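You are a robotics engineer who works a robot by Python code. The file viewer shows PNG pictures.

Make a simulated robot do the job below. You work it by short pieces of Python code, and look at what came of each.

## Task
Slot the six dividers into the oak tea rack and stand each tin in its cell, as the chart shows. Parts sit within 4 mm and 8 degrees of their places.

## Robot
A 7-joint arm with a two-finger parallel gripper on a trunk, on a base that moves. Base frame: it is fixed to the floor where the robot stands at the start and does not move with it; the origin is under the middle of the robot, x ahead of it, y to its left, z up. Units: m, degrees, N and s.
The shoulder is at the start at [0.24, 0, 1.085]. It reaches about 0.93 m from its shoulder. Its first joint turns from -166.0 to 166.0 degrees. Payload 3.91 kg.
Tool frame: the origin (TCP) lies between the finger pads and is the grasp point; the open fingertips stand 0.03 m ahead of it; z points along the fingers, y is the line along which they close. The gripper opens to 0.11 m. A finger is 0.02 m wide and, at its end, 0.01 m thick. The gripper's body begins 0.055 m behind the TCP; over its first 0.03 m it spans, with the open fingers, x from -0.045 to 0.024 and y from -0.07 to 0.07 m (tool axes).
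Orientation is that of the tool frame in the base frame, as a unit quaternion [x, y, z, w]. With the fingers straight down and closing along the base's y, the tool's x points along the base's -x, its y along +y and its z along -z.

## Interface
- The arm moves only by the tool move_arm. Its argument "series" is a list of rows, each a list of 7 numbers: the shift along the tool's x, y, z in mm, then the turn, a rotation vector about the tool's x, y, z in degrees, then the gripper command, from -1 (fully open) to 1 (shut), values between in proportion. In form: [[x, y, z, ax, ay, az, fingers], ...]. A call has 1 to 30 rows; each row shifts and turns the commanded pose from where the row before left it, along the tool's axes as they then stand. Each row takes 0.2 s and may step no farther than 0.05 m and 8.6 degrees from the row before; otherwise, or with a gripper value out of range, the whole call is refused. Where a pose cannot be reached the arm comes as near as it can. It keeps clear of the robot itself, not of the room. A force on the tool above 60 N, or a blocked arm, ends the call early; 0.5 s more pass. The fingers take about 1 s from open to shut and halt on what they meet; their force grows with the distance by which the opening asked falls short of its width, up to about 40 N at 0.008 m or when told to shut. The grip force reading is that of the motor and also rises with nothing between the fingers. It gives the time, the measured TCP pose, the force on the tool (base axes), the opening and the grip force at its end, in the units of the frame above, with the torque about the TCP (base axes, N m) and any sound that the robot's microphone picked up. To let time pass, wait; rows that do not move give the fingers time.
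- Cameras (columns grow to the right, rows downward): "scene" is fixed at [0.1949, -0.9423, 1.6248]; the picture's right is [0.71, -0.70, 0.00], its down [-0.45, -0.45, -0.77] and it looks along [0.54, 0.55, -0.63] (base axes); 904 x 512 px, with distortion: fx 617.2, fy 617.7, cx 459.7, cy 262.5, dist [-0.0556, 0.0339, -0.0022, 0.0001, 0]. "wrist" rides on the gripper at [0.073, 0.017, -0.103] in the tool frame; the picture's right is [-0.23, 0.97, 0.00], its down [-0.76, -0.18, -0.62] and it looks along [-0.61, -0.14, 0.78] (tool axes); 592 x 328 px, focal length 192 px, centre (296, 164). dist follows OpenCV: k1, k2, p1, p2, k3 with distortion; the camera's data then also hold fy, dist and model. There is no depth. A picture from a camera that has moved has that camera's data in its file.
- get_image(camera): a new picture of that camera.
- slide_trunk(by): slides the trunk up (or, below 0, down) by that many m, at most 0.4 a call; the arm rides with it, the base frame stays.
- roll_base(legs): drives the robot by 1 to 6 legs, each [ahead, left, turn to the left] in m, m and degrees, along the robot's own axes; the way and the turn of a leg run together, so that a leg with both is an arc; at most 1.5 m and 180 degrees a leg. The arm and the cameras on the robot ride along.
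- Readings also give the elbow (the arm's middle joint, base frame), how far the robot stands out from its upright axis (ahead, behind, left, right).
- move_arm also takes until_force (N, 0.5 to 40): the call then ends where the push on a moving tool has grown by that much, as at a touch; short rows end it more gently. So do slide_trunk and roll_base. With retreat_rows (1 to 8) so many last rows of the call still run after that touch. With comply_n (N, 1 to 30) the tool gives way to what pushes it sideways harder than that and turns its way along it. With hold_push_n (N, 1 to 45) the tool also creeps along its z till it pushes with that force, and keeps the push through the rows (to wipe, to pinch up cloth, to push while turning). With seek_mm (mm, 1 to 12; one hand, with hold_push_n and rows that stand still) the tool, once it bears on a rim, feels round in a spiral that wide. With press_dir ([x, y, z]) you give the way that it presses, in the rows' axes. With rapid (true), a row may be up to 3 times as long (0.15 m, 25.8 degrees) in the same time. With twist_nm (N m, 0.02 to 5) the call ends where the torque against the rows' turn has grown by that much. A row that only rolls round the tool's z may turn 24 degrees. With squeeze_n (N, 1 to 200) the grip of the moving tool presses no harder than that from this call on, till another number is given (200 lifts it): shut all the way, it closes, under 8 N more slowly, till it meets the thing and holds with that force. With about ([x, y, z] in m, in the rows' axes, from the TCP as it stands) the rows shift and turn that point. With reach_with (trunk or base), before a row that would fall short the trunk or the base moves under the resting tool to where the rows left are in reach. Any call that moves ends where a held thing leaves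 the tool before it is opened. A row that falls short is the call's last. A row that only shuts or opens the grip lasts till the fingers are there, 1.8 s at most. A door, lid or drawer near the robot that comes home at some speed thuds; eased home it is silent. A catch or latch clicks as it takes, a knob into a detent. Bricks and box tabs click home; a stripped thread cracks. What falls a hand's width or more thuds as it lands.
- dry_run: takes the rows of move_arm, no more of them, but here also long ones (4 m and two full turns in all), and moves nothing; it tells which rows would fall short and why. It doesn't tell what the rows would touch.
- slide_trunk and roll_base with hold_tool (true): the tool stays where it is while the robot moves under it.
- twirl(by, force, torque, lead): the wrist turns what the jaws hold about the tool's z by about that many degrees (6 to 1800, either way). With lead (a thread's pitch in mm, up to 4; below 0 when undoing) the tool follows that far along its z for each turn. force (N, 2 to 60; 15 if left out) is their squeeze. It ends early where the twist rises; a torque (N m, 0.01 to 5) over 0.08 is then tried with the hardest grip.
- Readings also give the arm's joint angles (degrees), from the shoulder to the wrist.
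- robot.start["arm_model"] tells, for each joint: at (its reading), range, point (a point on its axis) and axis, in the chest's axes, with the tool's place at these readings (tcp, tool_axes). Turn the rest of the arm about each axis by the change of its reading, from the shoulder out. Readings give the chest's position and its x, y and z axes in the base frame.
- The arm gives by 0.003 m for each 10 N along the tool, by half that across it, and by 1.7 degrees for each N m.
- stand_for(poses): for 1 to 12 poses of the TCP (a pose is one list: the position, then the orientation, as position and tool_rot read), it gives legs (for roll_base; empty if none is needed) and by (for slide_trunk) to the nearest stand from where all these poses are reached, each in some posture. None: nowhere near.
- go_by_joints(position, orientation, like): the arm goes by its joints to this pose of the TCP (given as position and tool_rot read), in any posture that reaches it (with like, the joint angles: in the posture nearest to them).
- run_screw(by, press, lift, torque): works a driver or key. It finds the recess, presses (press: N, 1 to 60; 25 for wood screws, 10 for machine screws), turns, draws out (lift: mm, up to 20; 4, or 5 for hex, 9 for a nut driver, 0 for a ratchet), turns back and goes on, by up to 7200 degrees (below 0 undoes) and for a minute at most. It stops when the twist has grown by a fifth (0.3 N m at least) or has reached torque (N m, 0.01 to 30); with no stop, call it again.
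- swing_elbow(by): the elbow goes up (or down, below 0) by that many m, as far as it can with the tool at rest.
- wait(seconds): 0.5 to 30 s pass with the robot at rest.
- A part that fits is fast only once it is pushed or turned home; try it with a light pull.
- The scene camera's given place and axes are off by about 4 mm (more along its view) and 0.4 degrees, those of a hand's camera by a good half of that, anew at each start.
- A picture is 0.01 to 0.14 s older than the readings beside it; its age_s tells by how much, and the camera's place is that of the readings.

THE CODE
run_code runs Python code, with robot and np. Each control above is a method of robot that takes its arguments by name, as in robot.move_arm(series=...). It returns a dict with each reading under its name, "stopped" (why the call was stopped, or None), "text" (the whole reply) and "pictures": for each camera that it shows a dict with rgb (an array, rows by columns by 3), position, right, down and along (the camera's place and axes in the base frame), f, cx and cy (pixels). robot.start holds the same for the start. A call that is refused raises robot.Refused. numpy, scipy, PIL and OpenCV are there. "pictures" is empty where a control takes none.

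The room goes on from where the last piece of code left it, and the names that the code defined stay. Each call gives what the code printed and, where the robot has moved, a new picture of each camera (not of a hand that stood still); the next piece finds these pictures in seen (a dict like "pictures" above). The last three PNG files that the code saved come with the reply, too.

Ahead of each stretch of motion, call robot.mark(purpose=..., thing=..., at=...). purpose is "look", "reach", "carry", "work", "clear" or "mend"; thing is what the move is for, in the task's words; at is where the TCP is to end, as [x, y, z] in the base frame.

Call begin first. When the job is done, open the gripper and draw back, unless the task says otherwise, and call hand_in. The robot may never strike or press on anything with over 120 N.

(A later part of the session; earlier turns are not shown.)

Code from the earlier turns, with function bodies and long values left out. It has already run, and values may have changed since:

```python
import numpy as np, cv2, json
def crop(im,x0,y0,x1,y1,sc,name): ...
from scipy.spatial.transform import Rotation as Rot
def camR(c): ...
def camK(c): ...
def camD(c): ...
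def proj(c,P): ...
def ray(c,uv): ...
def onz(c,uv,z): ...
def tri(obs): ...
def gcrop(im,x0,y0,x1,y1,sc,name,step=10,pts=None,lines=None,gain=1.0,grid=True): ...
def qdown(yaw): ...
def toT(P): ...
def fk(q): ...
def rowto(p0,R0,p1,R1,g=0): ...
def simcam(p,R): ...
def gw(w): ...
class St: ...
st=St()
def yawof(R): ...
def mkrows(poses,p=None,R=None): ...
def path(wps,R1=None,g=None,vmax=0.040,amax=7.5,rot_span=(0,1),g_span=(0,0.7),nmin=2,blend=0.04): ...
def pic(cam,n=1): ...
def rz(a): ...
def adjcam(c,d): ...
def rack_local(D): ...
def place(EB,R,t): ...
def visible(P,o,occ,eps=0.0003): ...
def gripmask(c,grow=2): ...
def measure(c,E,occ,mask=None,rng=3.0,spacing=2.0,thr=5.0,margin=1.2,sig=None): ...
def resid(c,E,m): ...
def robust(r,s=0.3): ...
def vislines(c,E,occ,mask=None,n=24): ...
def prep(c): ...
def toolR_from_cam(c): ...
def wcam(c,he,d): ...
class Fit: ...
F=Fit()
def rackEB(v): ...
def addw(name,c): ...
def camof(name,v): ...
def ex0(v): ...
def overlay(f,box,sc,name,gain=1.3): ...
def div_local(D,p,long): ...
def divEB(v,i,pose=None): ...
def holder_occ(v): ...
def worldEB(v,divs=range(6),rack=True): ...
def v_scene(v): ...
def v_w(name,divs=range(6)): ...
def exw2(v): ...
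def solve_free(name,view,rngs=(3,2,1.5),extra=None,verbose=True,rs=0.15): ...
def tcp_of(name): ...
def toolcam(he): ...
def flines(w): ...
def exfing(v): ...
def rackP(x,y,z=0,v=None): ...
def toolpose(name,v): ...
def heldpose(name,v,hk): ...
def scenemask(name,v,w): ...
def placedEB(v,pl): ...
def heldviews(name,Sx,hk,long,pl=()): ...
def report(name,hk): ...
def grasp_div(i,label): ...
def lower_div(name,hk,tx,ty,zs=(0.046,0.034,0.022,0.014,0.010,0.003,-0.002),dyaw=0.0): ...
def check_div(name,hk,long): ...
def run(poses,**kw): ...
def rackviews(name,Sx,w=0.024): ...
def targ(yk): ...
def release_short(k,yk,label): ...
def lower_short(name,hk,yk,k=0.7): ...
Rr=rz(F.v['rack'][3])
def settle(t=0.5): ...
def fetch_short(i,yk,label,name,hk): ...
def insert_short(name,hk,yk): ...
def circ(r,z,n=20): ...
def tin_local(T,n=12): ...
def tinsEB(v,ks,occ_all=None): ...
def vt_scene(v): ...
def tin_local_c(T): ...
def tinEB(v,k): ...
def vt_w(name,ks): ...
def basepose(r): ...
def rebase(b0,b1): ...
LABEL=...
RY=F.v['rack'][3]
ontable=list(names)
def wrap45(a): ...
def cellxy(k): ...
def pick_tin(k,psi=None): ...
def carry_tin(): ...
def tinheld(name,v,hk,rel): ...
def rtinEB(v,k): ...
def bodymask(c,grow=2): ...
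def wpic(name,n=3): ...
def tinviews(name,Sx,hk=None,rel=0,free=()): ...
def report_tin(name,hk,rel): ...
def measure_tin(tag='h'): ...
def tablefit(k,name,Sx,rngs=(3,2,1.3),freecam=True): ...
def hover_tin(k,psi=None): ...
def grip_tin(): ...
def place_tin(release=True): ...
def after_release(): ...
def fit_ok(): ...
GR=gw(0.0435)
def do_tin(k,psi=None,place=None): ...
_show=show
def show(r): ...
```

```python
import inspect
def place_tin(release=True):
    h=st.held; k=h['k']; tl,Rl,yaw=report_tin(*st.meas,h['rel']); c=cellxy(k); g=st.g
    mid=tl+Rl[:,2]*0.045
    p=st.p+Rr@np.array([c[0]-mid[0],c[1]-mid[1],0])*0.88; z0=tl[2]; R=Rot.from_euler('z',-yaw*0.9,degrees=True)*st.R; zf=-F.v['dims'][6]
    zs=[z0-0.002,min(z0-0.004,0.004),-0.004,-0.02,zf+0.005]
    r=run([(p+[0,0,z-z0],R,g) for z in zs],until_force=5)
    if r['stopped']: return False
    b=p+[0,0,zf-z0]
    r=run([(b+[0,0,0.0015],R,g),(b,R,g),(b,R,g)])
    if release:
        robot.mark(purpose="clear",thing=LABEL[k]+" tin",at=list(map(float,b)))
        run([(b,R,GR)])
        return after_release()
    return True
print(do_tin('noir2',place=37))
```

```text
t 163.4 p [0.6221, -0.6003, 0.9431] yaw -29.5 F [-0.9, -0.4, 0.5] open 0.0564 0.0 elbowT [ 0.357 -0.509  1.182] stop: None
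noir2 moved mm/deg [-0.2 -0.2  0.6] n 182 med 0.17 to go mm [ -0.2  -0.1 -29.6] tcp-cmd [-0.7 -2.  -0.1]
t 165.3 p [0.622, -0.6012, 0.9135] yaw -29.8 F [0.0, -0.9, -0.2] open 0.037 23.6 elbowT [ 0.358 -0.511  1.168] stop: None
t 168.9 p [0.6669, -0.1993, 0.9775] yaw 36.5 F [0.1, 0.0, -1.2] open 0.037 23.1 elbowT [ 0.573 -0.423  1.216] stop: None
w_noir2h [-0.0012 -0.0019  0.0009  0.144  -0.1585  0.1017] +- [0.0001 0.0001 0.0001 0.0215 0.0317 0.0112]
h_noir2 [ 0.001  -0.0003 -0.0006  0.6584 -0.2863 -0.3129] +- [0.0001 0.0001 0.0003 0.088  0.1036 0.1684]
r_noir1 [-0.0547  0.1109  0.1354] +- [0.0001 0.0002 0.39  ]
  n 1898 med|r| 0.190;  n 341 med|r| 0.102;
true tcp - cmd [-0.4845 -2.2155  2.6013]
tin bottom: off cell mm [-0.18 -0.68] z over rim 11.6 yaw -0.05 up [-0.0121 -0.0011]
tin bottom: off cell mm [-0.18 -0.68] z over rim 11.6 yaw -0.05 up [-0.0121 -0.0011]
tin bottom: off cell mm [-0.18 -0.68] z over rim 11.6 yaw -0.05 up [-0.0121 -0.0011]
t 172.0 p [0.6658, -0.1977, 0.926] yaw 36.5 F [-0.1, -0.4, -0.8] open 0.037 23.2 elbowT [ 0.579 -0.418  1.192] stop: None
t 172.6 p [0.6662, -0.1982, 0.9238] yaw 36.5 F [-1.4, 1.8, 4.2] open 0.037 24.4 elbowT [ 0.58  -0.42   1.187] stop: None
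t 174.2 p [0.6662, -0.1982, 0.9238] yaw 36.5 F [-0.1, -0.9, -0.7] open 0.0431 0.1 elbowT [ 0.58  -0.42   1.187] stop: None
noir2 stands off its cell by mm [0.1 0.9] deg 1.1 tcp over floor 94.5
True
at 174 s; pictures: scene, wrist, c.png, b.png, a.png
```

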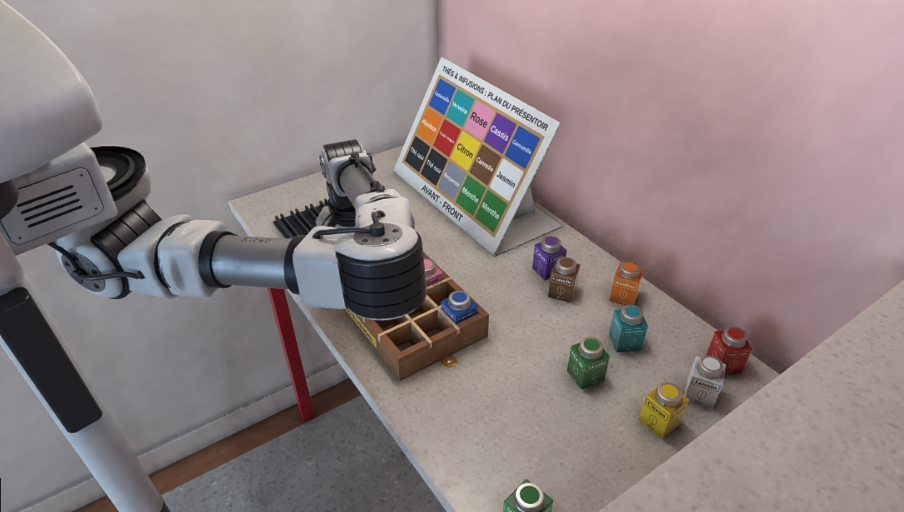

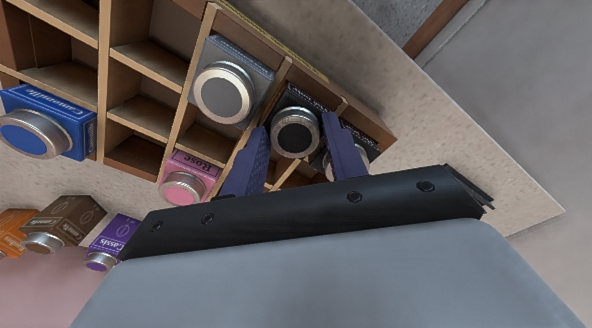

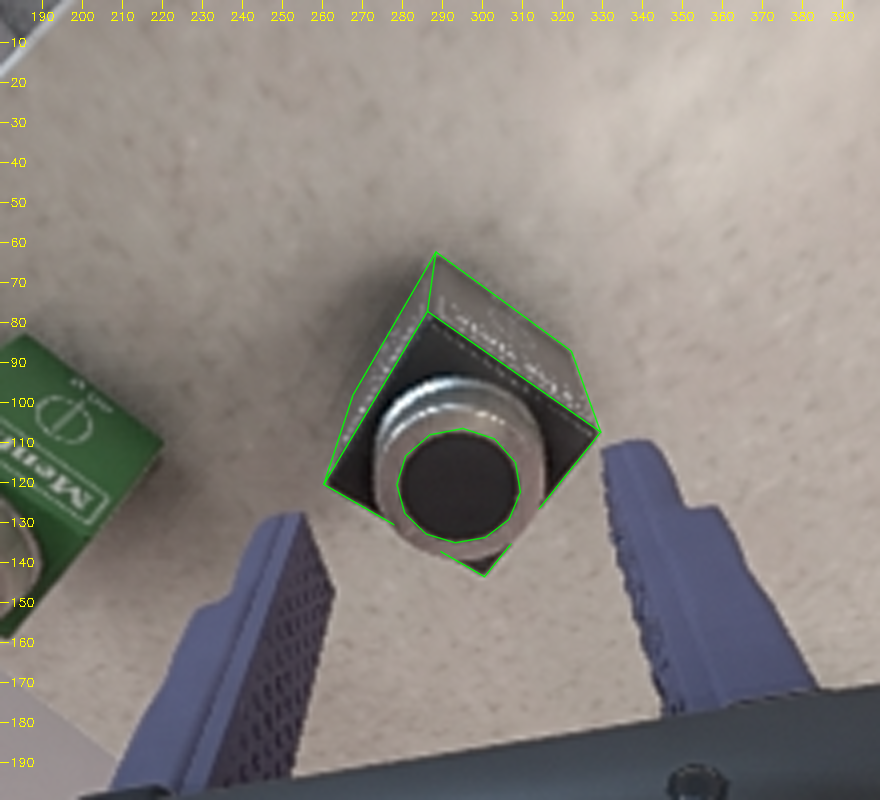

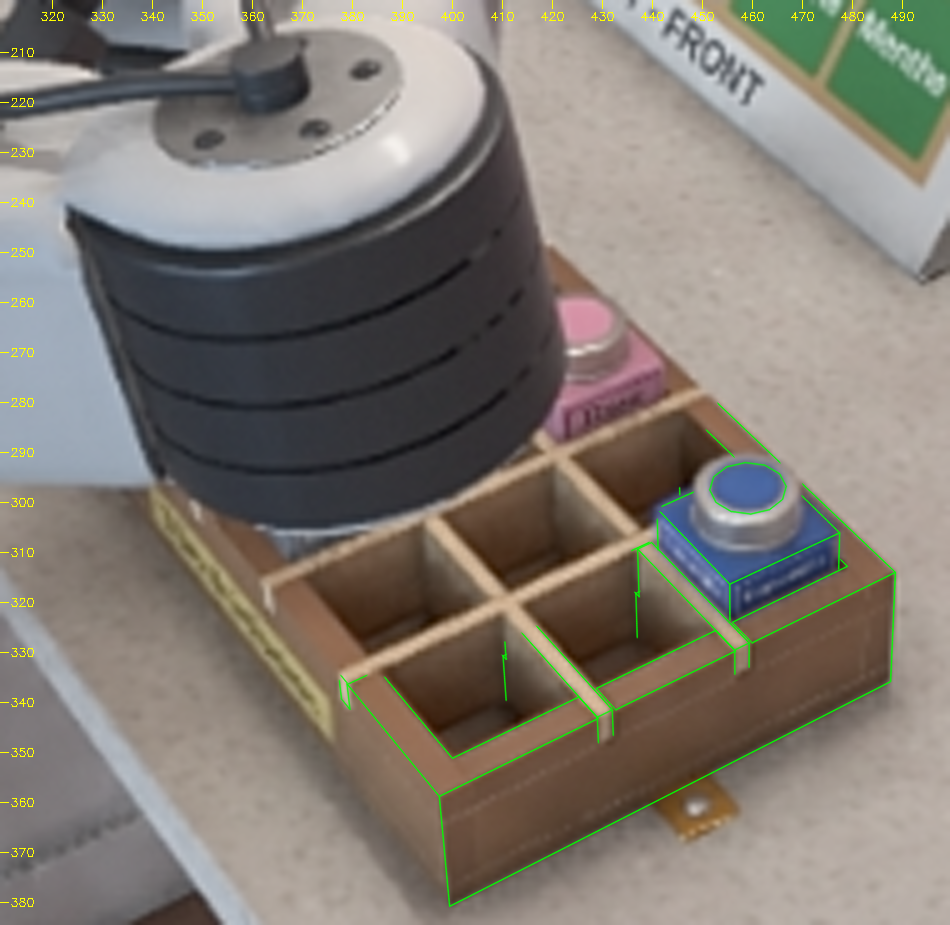

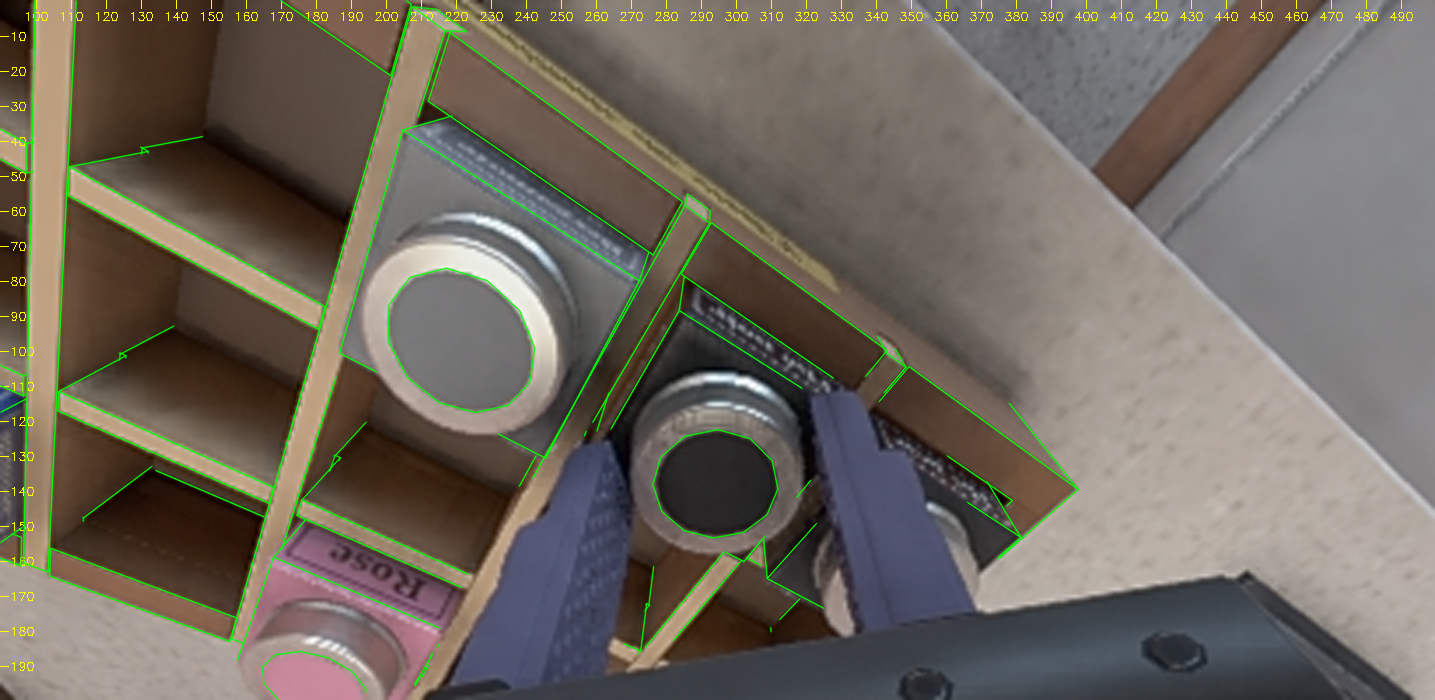

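```python
print(do_tin('menthe2',psi=-5))
```

```text
t 178.0 p [0.5534, -0.7087, 0.9424] yaw -4.7 F [0.0, -0.3, 0.3] open 0.0561 0.0 elbowT [ 0.323 -0.509  1.174] stop: None
menthe2 moved mm/deg [-0.1 -0.1 -0.2] n 187 med 0.13 to go mm [ -1.3   1.5 -29.5] tcp-cmd [ 0.5 -3.5 -0.2]
t 179.9 p [0.5536, -0.7057, 0.9123] yaw -4.7 F [-0.2, 0.2, -0.1] open 0.0372 23.9 elbowT [ 0.319 -0.508  1.162] stop: None
t 183.1 p [0.6397, -0.3614, 0.9764] yaw -16.4 F [0.1, 0.8, -0.3] open 0.0372 23.6 elbowT [ 0.433 -0.488  1.243] stop: None
w_menthe2h [ 0.0005 -0.001  -0.0016  0.1792 -0.1502  0.0022] +- [0.0001 0.0001 0.0001 0.0221 0.028  0.0123]
h_menthe2 [ 0.0004 -0.0003  0.0007  0.3356  0.1708  0.5173] +- [0.0001 0.0001 0.0002 0.0991 0.087  0.1672]
r_noir2 [-0.0555  0.0567  2.303 ] +- [0.0001 0.0001 0.2468]
  n 1887 med|r| 0.218;  n 474 med|r| 0.122;
true tcp - cmd [ 0.8564 -1.1297  1.0732]
tin bottom: off cell mm [0.49 1.46] z over rim 8.8 yaw -0.52 up [ 0.0083 -0.0014]
tin bottom: off cell mm [0.49 1.46] z over rim 8.8 yaw -0.52 up [ 0.0083 -0.0014]
tin bottom: off cell mm [0.49 1.46] z over rim 8.8 yaw -0.52 up [ 0.0083 -0.0014]
t 186.3 p [0.6371, -0.3632, 0.9284] yaw -16.1 F [2.0, 0.0, -1.3] open 0.0372 24.0 elbowT [ 0.435 -0.492  1.22 ] stop: None
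t 186.9 p [0.637, -0.3647, 0.9242] yaw -16.0 F [-0.1, -0.3, -0.4] open 0.0372 23.7 elbowT [ 0.438 -0.489  1.219] stop: None
t 187.7 p [0.6371, -0.3648, 0.924] yaw -16.1 F [-0.2, 0.5, 0.3] open 0.0432 0.1 elbowT [ 0.434 -0.49   1.217] stop: None
menthe2 stands off its cell by mm [-0.4 -0.7] deg 0.8 tcp over floor 94.1
True
at 188 s; pictures: scene, wrist, c.png, b.png, a.png
```

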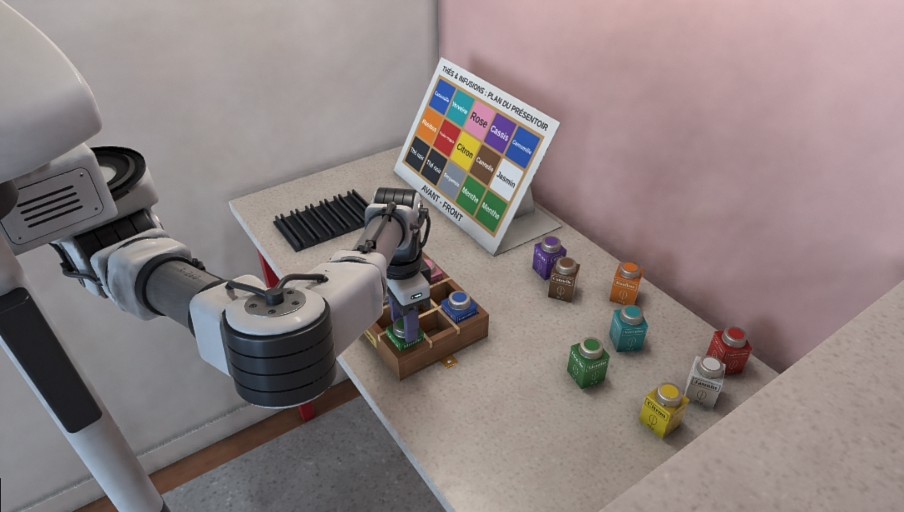

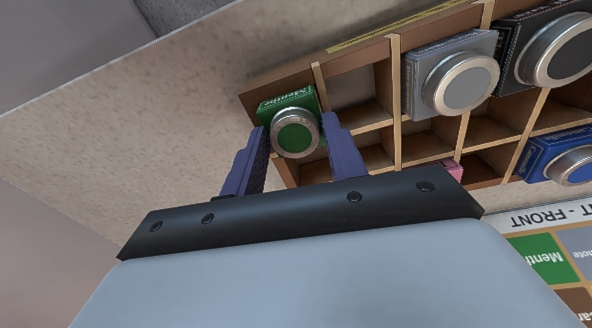

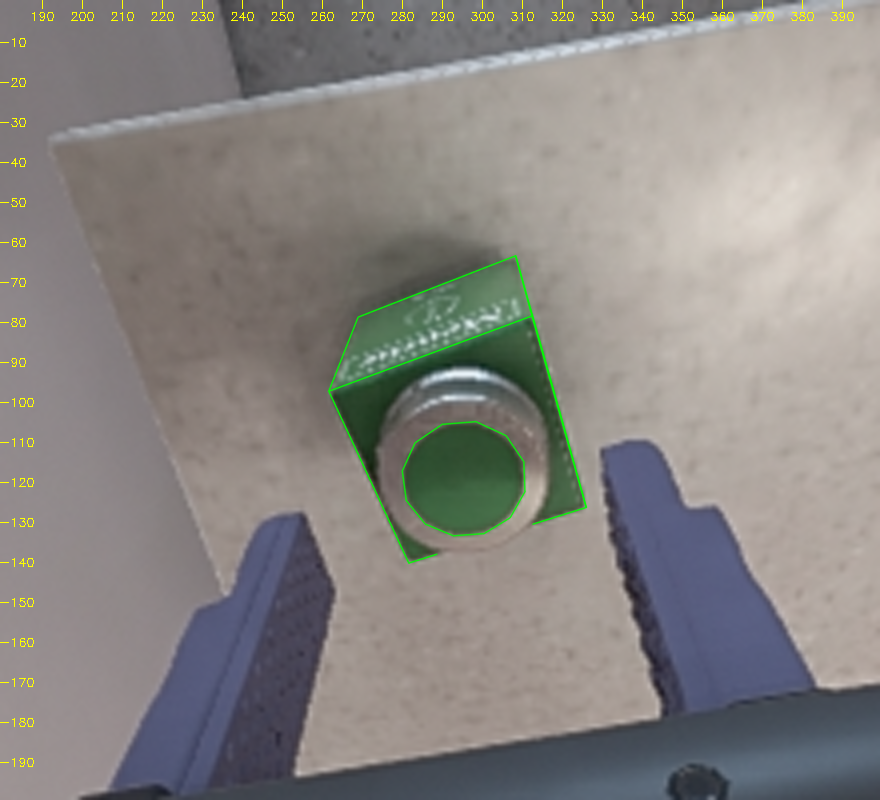

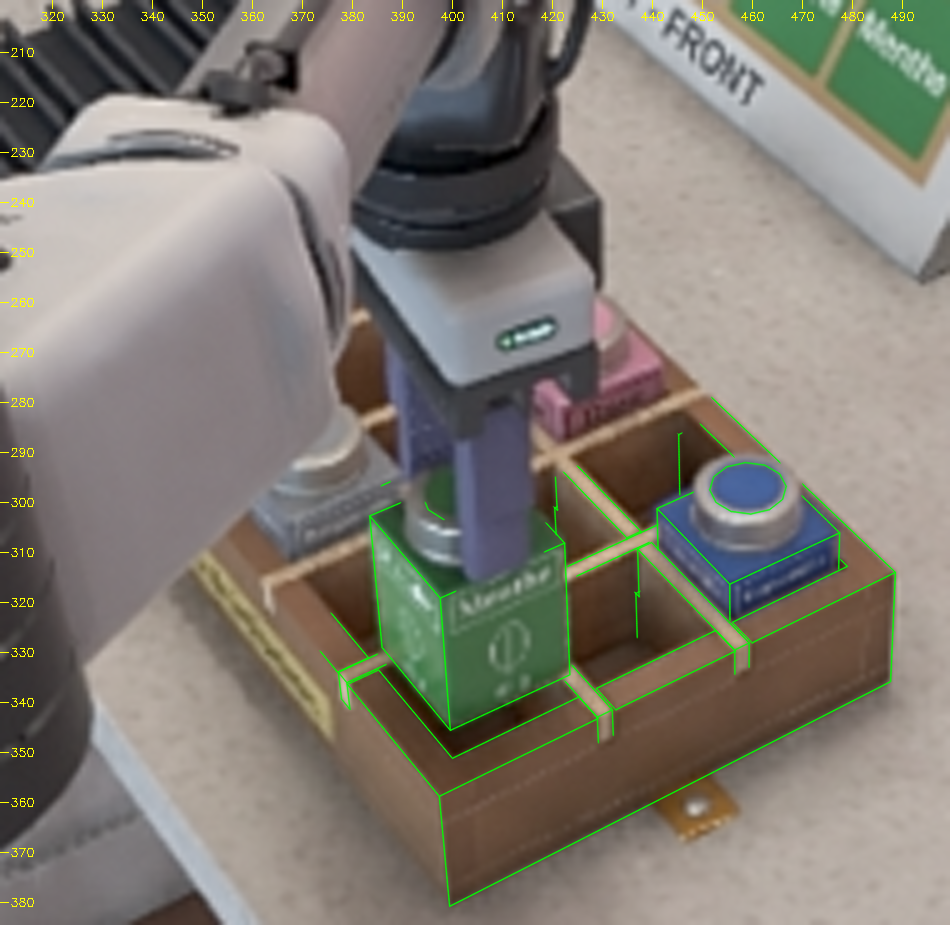

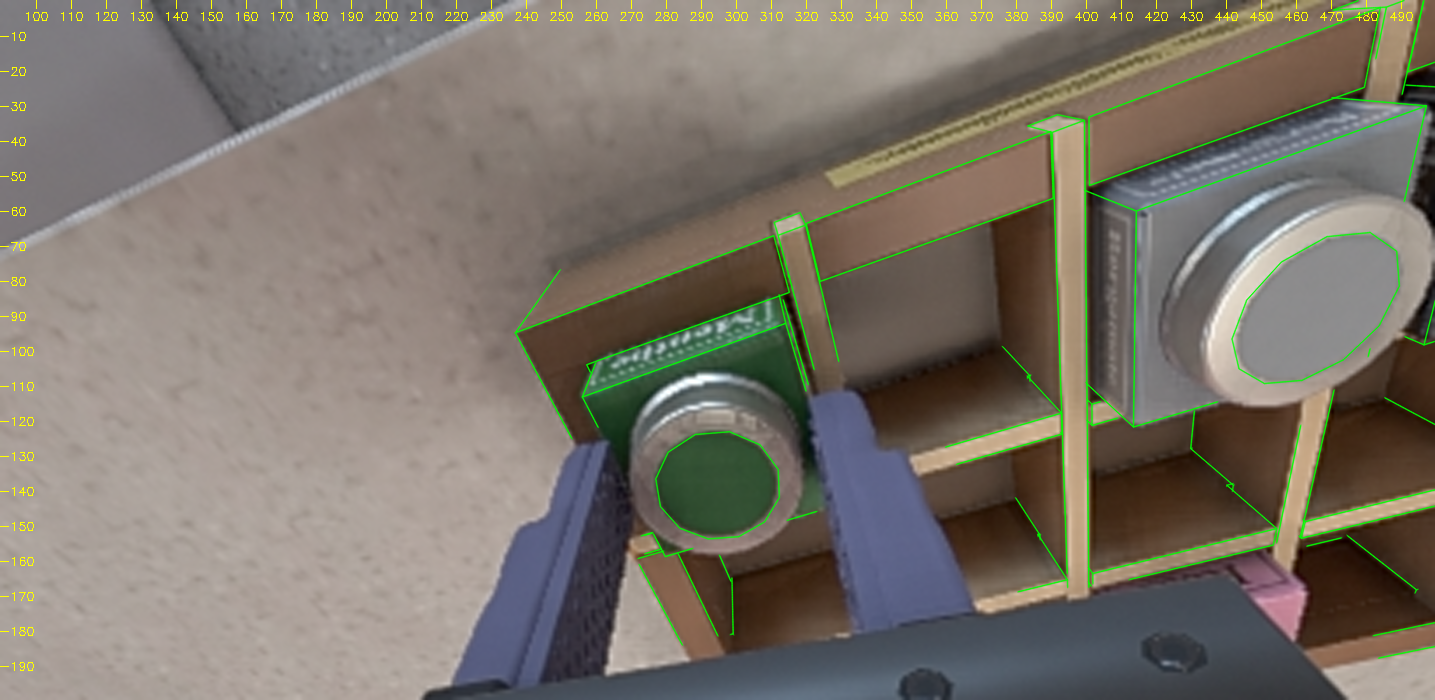

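```python
print(do_tin('menthe1',place=33))
```

```text
t 190.3 p [0.8264, -0.6047, 0.943] yaw 21.7 F [0.1, -0.6, -0.3] open 0.0561 0.1 elbowT [ 0.557 -0.438  1.174] stop: None
menthe1 moved mm/deg [-0.1 -0.2  0.7] n 184 med 0.11 to go mm [ -0.7  -0.1 -28.3] tcp-cmd [-0.1 -1.9 -1.5]
t 192.6 p [0.827, -0.605, 0.9111] yaw 21.4 F [0.1, 0.5, 0.4] open 0.0373 24.6 elbowT [ 0.559 -0.434  1.157] stop: None
t 195.9 p [0.6469, -0.3087, 0.9776] yaw 32.4 F [0.3, 0.5, -0.9] open 0.0373 24.0 elbowT [ 0.474 -0.471  1.238] stop: None
w_menthe1h [-0.0001 -0.0003  0.0009 -0.1144 -0.0338 -0.026 ] +- [0.0002 0.0002 0.0001 0.0366 0.0505 0.0147]
h_menthe1 [ 0.0021 -0.0002 -0.0022  0.5873 -0.156  -0.1036] +- [0.0001 0.0001 0.0002 0.0791 0.0919 0.1391]
r_menthe2 [-0.0562 -0.1115  0.5963] +- [0.0001 0.0001 0.187 ]
  n 1319 med|r| 0.196;  n 569 med|r| 0.140;
true tcp - cmd [-1.292  -1.2277  2.3007]
tin bottom: off cell mm [-2.61 -0.69] z over rim 12.9 yaw -0.21 up [-0.0034  0.0025]
tin bottom: off cell mm [-2.61 -0.69] z over rim 12.9 yaw -0.21 up [-0.0034  0.0025]
tin bottom: off cell mm [-2.61 -0.69] z over rim 12.9 yaw -0.21 up [-0.0034  0.0025]
t 199.0 p [0.6488, -0.3062, 0.9264] yaw 32.6 F [0.0, -0.8, -1.3] open 0.0373 23.4 elbowT [ 0.489 -0.475  1.213] stop: None
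t 199.6 p [0.6484, -0.3063, 0.9225] yaw 32.9 F [-1.5, -0.3, 6.9] open 0.0373 23.2 elbowT [ 0.49  -0.475  1.21 ] stop: None
t 200.8 p [0.6484, -0.3063, 0.9225] yaw 32.9 F [0.6, -0.8, 0.6] open 0.0435 0.1 elbowT [ 0.485 -0.475  1.212] stop: None
menthe1 stands off its cell by mm [0.2 0.8] deg 0.2 tcp over floor 93.0
True
at 201 s; pictures: scene, wrist, c.png, b.png, a.png
```

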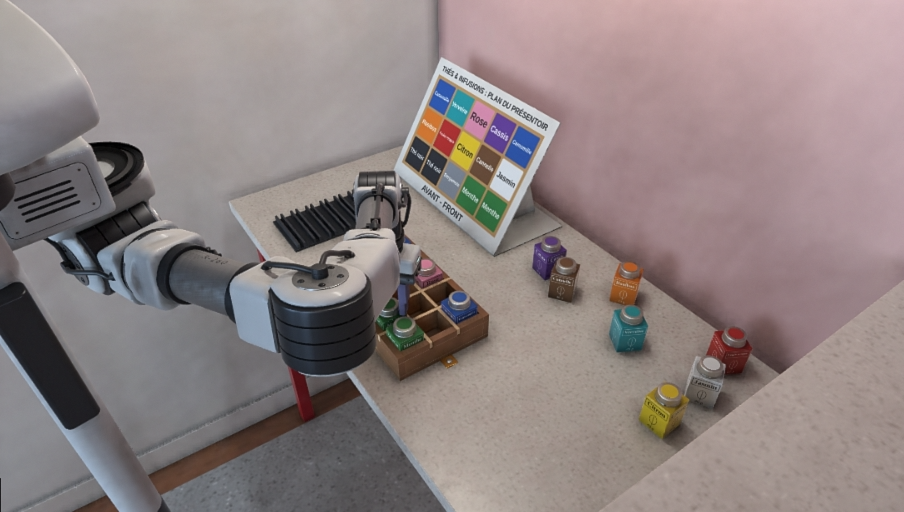

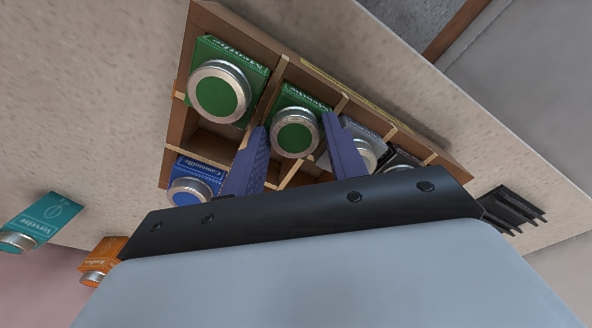

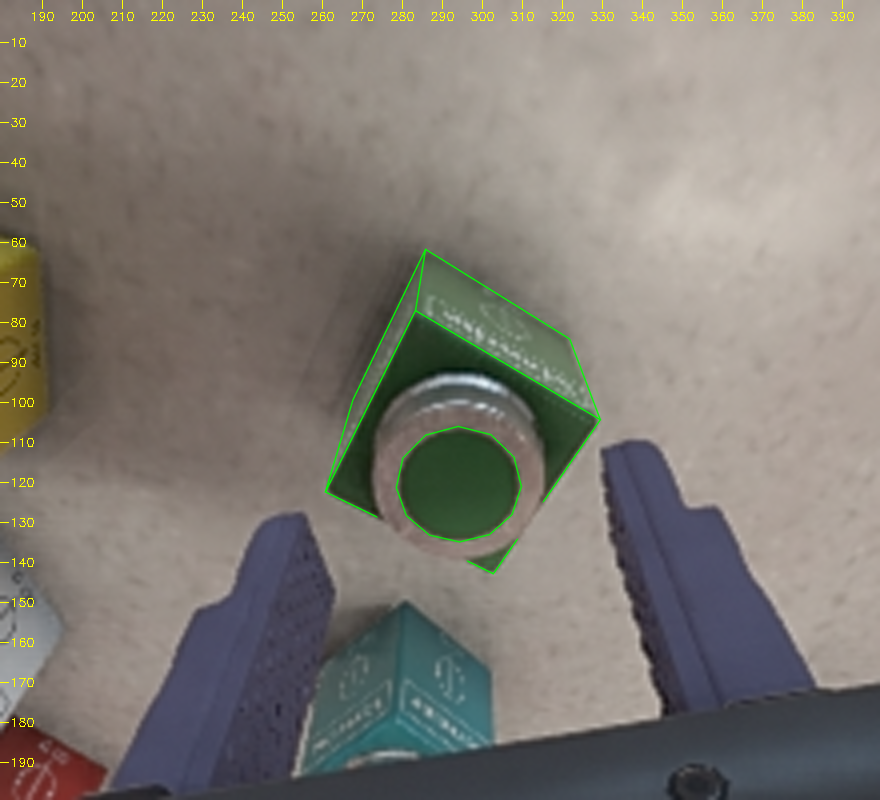

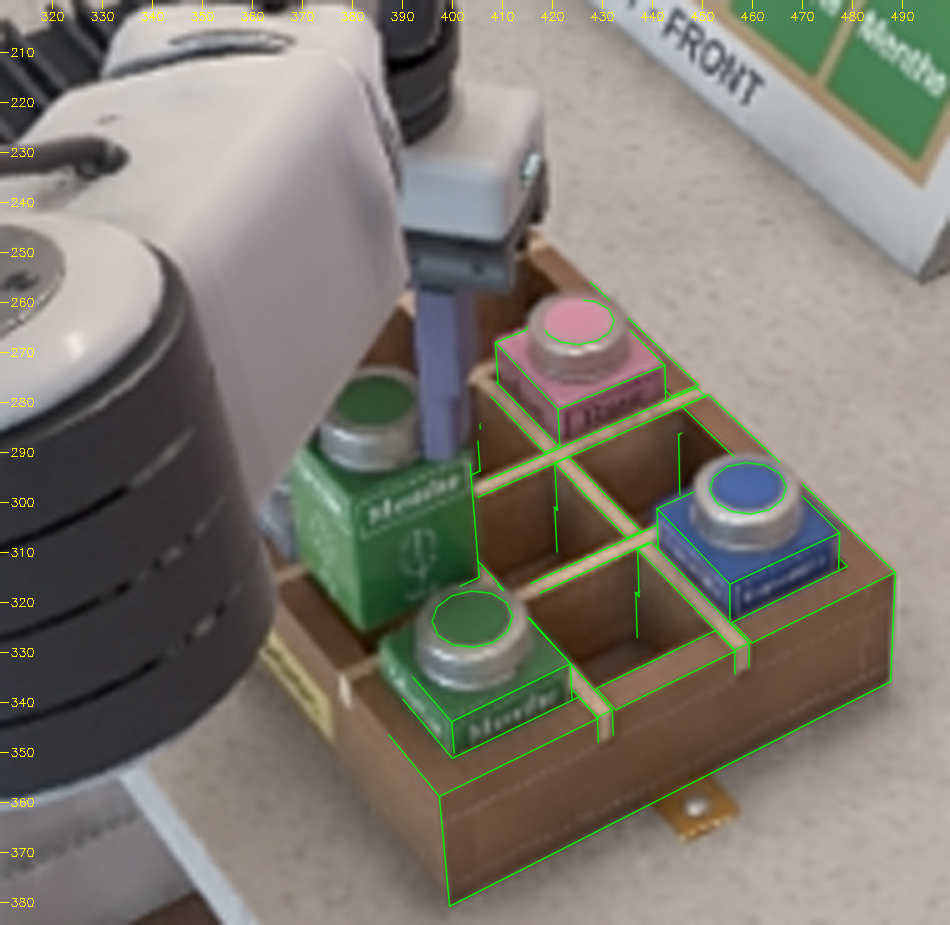

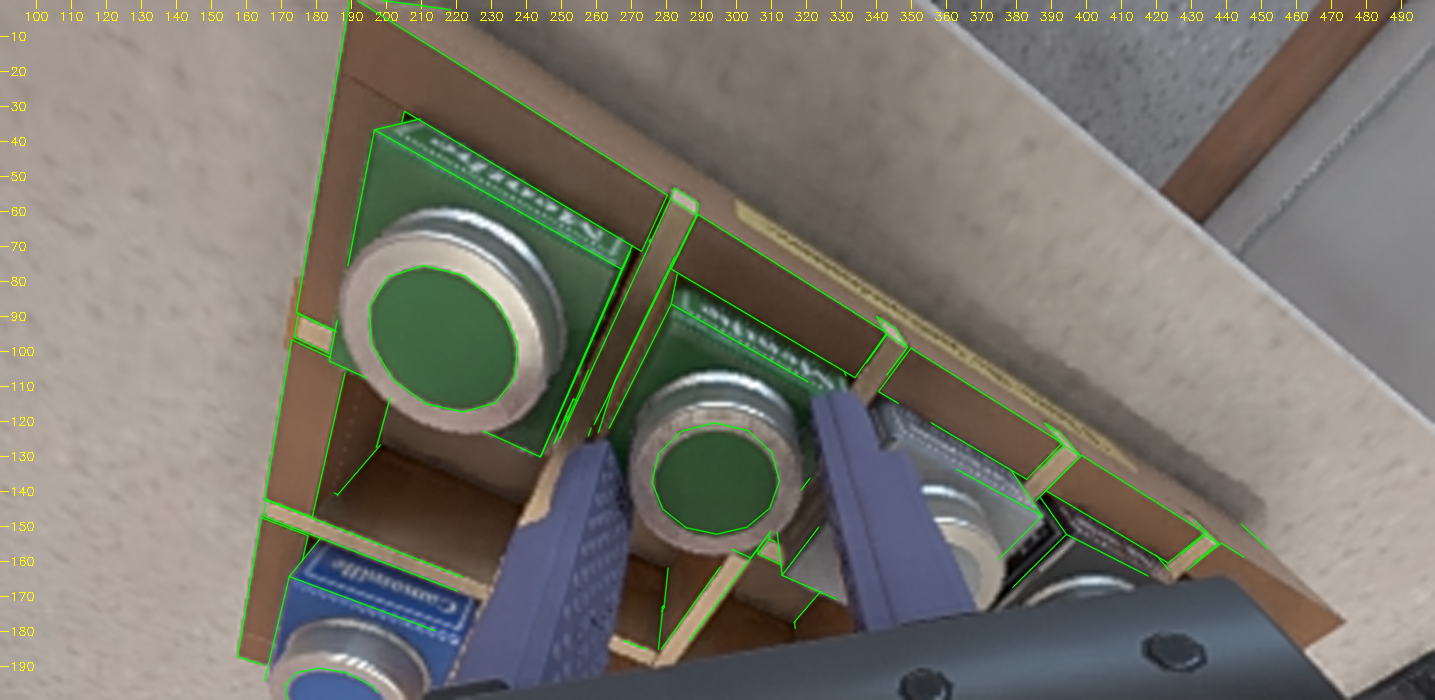

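```python
robot.mark(purpose="clear",thing="Menthe tin",at=[float(st.p[0]),float(st.p[1]),0.98])
r=run(path([[st.p[0],st.p[1],0.98]],vmax=0.03))
robot.mark(purpose="reach",thing="Citron tin",at=[0.8314,-0.7459,0.9133])
r=robot.swing_elbow(by=0.05); st.r=r; _show(r)
b0=basepose(r); c0=np.array(r['chest position']); pA=np.array(r['position'])
r=robot.roll_base(legs=[[0.138,-0.1336,-25]]); b1=basepose(r); print(b0,b1,r['stands out'])
rebase(b0,b1); st.r=r; _show(r)
sh=np.array(r['chest position'])+0.1*np.array(r['chest axes'][0]); print('shoulder T',toT(sh),'elbow T',toT(np.array(r['elbow'])))
for k in ontable: print(k,np.linalg.norm(F.v[k][:2]-sh[:2]).round(3),np.linalg.norm(rackP(*cellxy(k))[:2]-sh[:2]).round(3))
```

```text
t 202.0 p [0.6506, -0.3083, 0.9811] yaw 32.8 F [0.0, 0.0, 0.0] open 0.0435 0.0 elbowT [ 0.478 -0.473  1.241] stop: None
t 202.7 p [0.6503, -0.3082, 0.9808] yaw 32.88 tilt [-0.0031  0.0033] F [0.8, 0.5, 0.8] T [0.03, -0.01, 0.01] open 0.0435 0.1 stop: None
   cmd [ 0.6507 -0.3067  0.98  ] yaw 32.54 elbow [0.3865, -0.5385, 1.2781] q [82.9, 109.6, -94.3, 132.1, 102.3, -74.0, 13.9] trunk [-0.676, 0.006]
[ 0.0723 -0.2054 -0.2   ] [  0.1769  -0.3665 -25.    ] [0.632, 0.34, 0.34, 0.411]
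t 204.8 p [0.6555, -0.7044, 0.9808] yaw 7.34 tilt [-0.0024  0.0059] F [0.2, -1.2, -0.7] T [-0.01, 0.01, 0.0] open 0.0435 0.0 stop: None
   cmd [ 0.6595 -0.7011  0.98  ] yaw 7.74 elbow [0.3167, -0.7991, 1.2769] q [82.9, 109.5, -94.2, 132.1, 102.4, -74.1, 13.9] trunk [-0.675, 0.007]
shoulder T [[ 0.4672 -0.3916  1.1598]] elbow T [[ 0.4513 -0.7316  1.2769]]
cassis 0.613 0.391
cann 0.575 0.344
rooi 0.654 0.461
verv 0.567 0.457
rouge 0.691 0.419
jasmin 0.612 0.315
citron 0.521 0.379
at 205 s; pictures: scene, wrist
```

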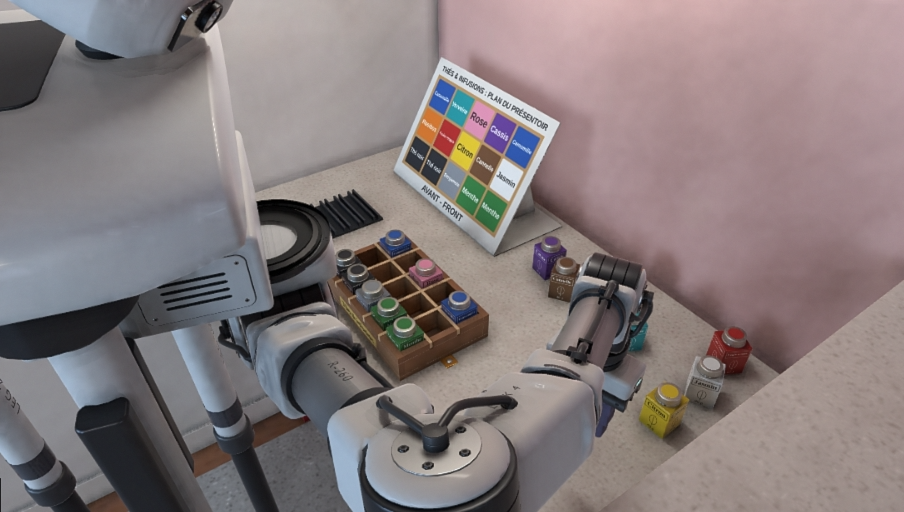

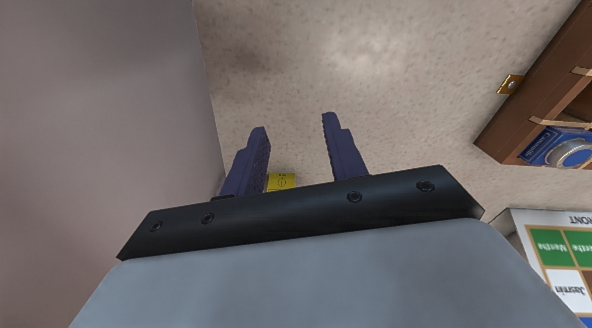

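```python
W=wpic('w40'); S40=prep(pic('scene',2))
fw,fs,fr,fh=tinviews('w40',S40)
F.solve(['w40'],[fr],rngs=(5,3,2,1.3))
tp,Rt=tcp_of('w40'); print(tp,yawof(Rt),st.p,yawof(st.R))
overlay(fr,(440,0,592,180),5,'a.png')
st.R=Rot.from_euler('z',yawof(Rt)-0.2-yawof(st.R),degrees=True)*st.R
st.p=np.array([tp[0]+0.0005,tp[1]+0.0012,st.p[2]]); OFF=np.array([0.0005,0.0012,-0.0006])
print(do_tin('citron',psi=-6))
```

```text
w40 [ 0.0009  0.0007 -0.0014  0.0615  0.0623 -0.095 ] +- [0.0004 0.0003 0.0003 0.0472 0.0508 0.0526]
  n 464 med|r| 0.215;
[ 0.6558 -0.7029  0.9799] 7.4917410682218595 [ 0.6595 -0.7011  0.98  ] 7.738173799548536
t 206.6 p [0.8297, -0.7479, 0.9436] yaw -5.8 F [-0.4, 0.3, -0.2] open 0.0564 0.0 elbowT [ 0.616 -0.717  1.216] stop: None
citron moved mm/deg [ 0.5  0.9 -0.7] n 154 med 0.19 to go mm [  2.5   1.7 -32.2] tcp-cmd [-2.6 -2.1  2.5]
t 208.8 p [0.8329, -0.745, 0.9139] yaw -5.7 F [-0.1, 0.3, 0.3] open 0.0374 24.2 elbowT [ 0.622 -0.716  1.202] stop: None
t 212.9 p [0.7107, -0.2646, 0.9787] yaw -8.6 F [0.2, -0.2, -0.5] open 0.0374 23.8 elbowT [ 0.804 -0.492  1.245] stop: None
w_citronh [-0.0006 -0.0009 -0.0005  0.0765 -0.1705 -0.0269] +- [0.0001 0.0001 0.0001 0.0205 0.0289 0.0104]
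h_citron [ 0.0015 -0.0004  0.0001  0.367   0.3974 -0.435 ] +- [0.0001 0.0002 0.0003 0.1384 0.0836 0.1946]
r_menthe1 [-0.0547 -0.0543  0.6609] +- [0.0001 0.0001 0.1819]
  n 2223 med|r| 0.244;  n 92 med|r| 0.071;
true tcp - cmd [-1.4024 -2.5814  2.8355]
tin bottom: off cell mm [-2.08 -1.26] z over rim 11.2 yaw 0.27 up [ 0.0058 -0.0004]
tin bottom: off cell mm [-2.08 -1.26] z over rim 11.2 yaw 0.27 up [ 0.0058 -0.0004]
tin bottom: off cell mm [-2.08 -1.26] z over rim 11.2 yaw 0.27 up [ 0.0058 -0.0004]
t 215.9 p [0.7138, -0.2648, 0.9283] yaw -8.6 F [1.7, 0.0, -1.0] open 0.0374 23.8 elbowT [ 0.814 -0.483  1.221] stop: None
t 216.7 p [0.713, -0.2642, 0.9238] yaw -8.6 F [-0.4, -0.4, -0.5] open 0.0374 24.0 elbowT [ 0.813 -0.484  1.215] stop: None
t 217.5 p [0.713, -0.2641, 0.9235] yaw -8.6 F [0.2, 0.3, -0.4] open 0.043 0.0 elbowT [ 0.813 -0.484  1.215] stop: None
citron stands off its cell by mm [ 0.1 -0.6] deg -0.1 tcp over floor 93.7
True
at 218 s; pictures: scene, wrist, c.png, b.png, a.png
```

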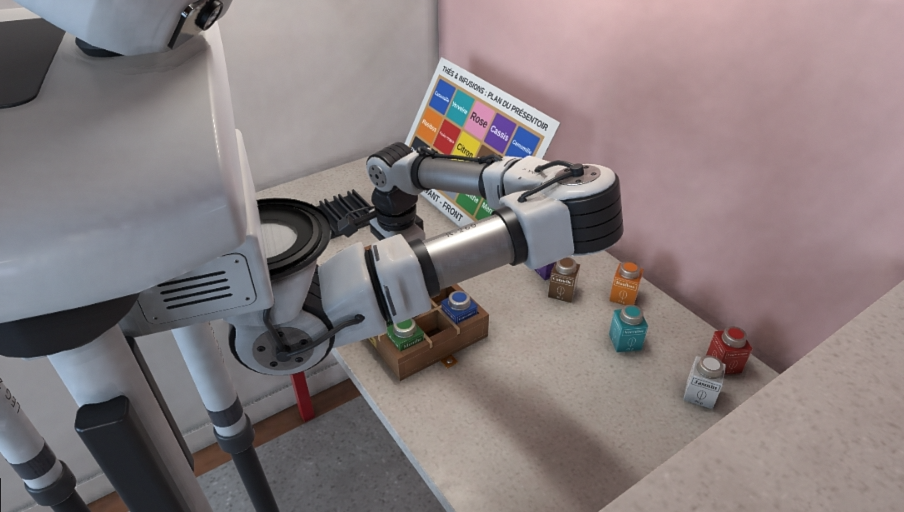

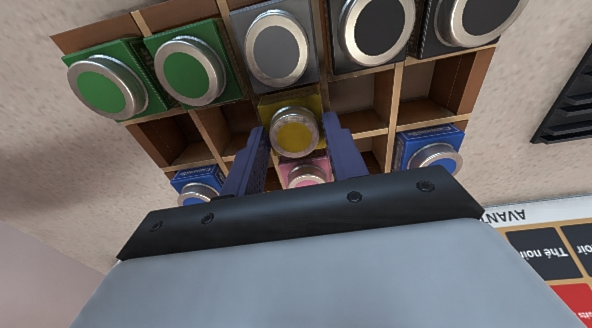

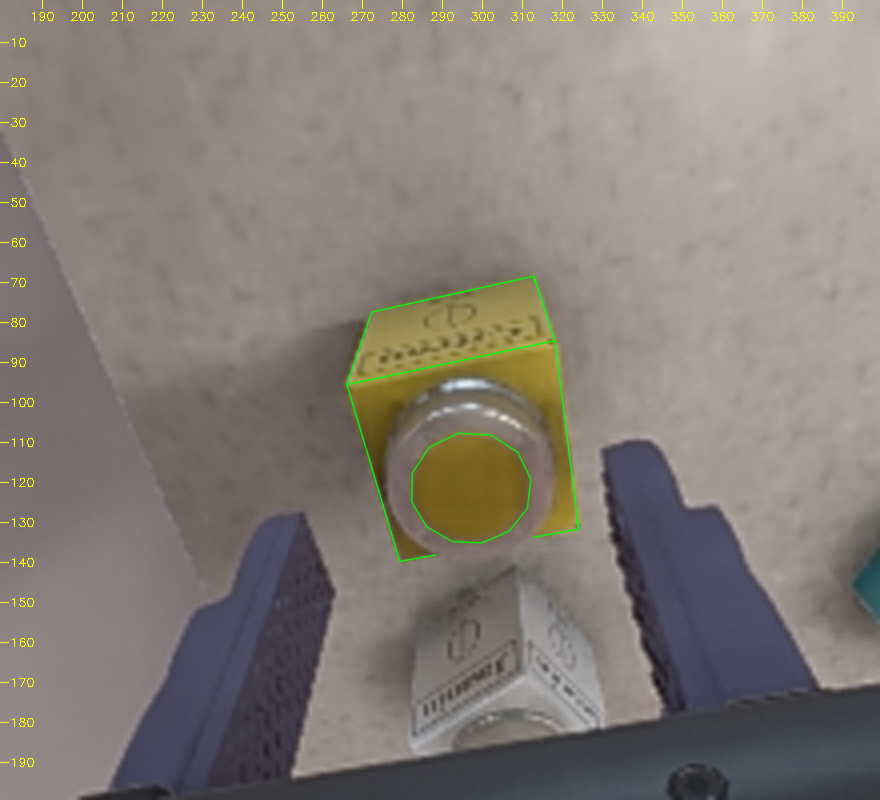

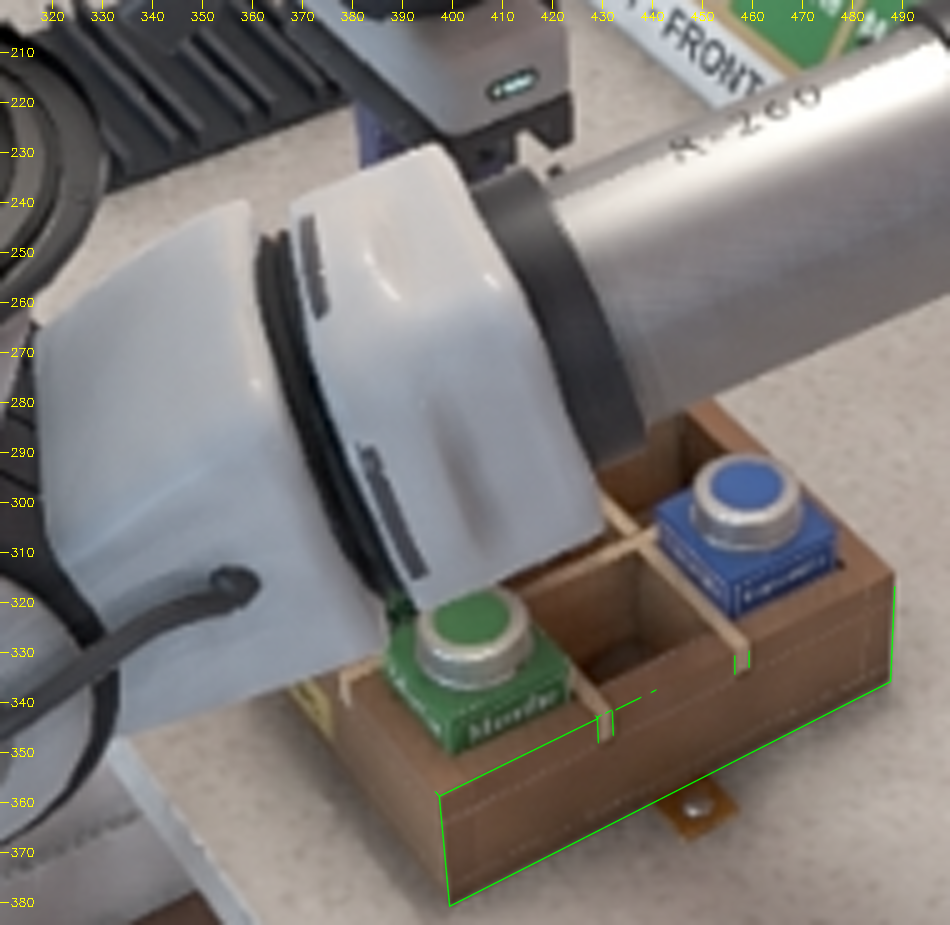

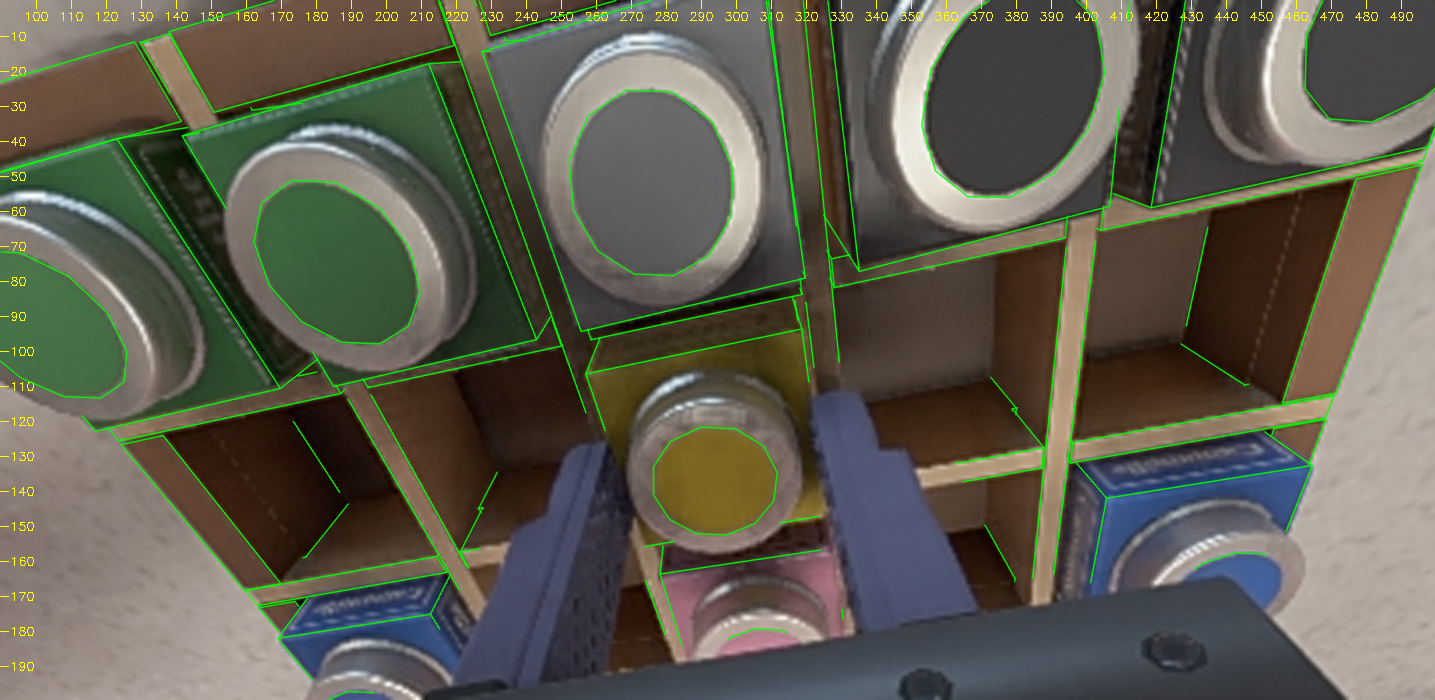

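```python
OFF=np.array([0.0015,0.0019,-0.0015])
def dry(k,psi,place):
    q=F.v[k]; c=rackP(*cellxy(k)); g=st.g
    ps=[(np.r_[st.p[:2],0.972],st.R,g),(np.r_[q[:2],0.972],qdown(psi),g),(np.r_[q[:2],0.912],qdown(psi),g),(np.r_[q[:2],1.024],qdown(psi),g),(np.r_[c[:2],1.024],qdown(place),g),(np.r_[c[:2],0.922],qdown(place),g)]
    t=robot.dry_run(series=mkrows(ps))['text']; print(k,t); return t.startswith('every row')
if dry('jasmin',-23,35): print(do_tin('jasmin',place=35))
```

```text
jasmin every row is in reach
t 221.4 p [0.9284, -0.7644, 0.9444] yaw -23.2 F [0.7, 0.0, -0.1] open 0.0564 0.1 elbowT [ 0.695 -0.672  1.191] stop: None
jasmin moved mm/deg [ 0.4 -0.1 -0.3] n 188 med 0.21 to go mm [ -1.3   2.1 -30.5] tcp-cmd [ 0.1 -4.1  0.8]
t 223.8 p [0.9275, -0.7624, 0.9124] yaw -23.1 F [0.3, 0.6, -0.2] open 0.0372 23.6 elbowT [ 0.695 -0.669  1.172] stop: None
t 227.7 p [0.6926, -0.3724, 0.9761] yaw 35.2 F [-0.1, -0.6, -1.5] open 0.0372 23.6 elbowT [ 0.748 -0.602  1.246] stop: None
w_jasminh [ 0.0001  0.0003  0.0005 -0.0795 -0.0296 -0.0539] +- [0.0002 0.0001 0.0001 0.0267 0.0435 0.0124]
h_jasmin [ 0.0002 -0.0001 -0.0042  0.3506 -1.0109 -0.1984] +- [0.0001 0.0001 0.0003 0.0867 0.0973 0.1532]
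r_citron [-0.0003 -0.0001 -0.3573] +- [0.0001 0.0001 0.3637]
  n 1598 med|r| 0.230;  n 0 med|r| 0.000;
true tcp - cmd [-1.829  -1.3298  2.062 ]
tin bottom: off cell mm [-0.67  0.41] z over rim 13.7 yaw -0.01 up [-0.0152 -0.0092]
tin bottom: off cell mm [-0.67  0.41] z over rim 13.7 yaw -0.01 up [-0.0152 -0.0092]
tin bottom: off cell mm [-0.67  0.41] z over rim 13.7 yaw -0.01 up [-0.0152 -0.0092]
t 229.6 p [0.6941, -0.3733, 0.9677] yaw 35.2 F [0.0, 0.2, 0.6] open 0.0372 23.6 elbowT [ 0.748 -0.601  1.242] stop: stopped in row 3: the force on the tool changed by as much as was asked; the commanded pose now lies on the row's line, as far along as the tool got
    ["stopped in row 3: the force on the tool changed by as much as was asked; the commanded pose now lies on the row's line, as far along as the tool got"]
False
at 230 s; pictures: scene, wrist, c.png, a.png, b.png
```

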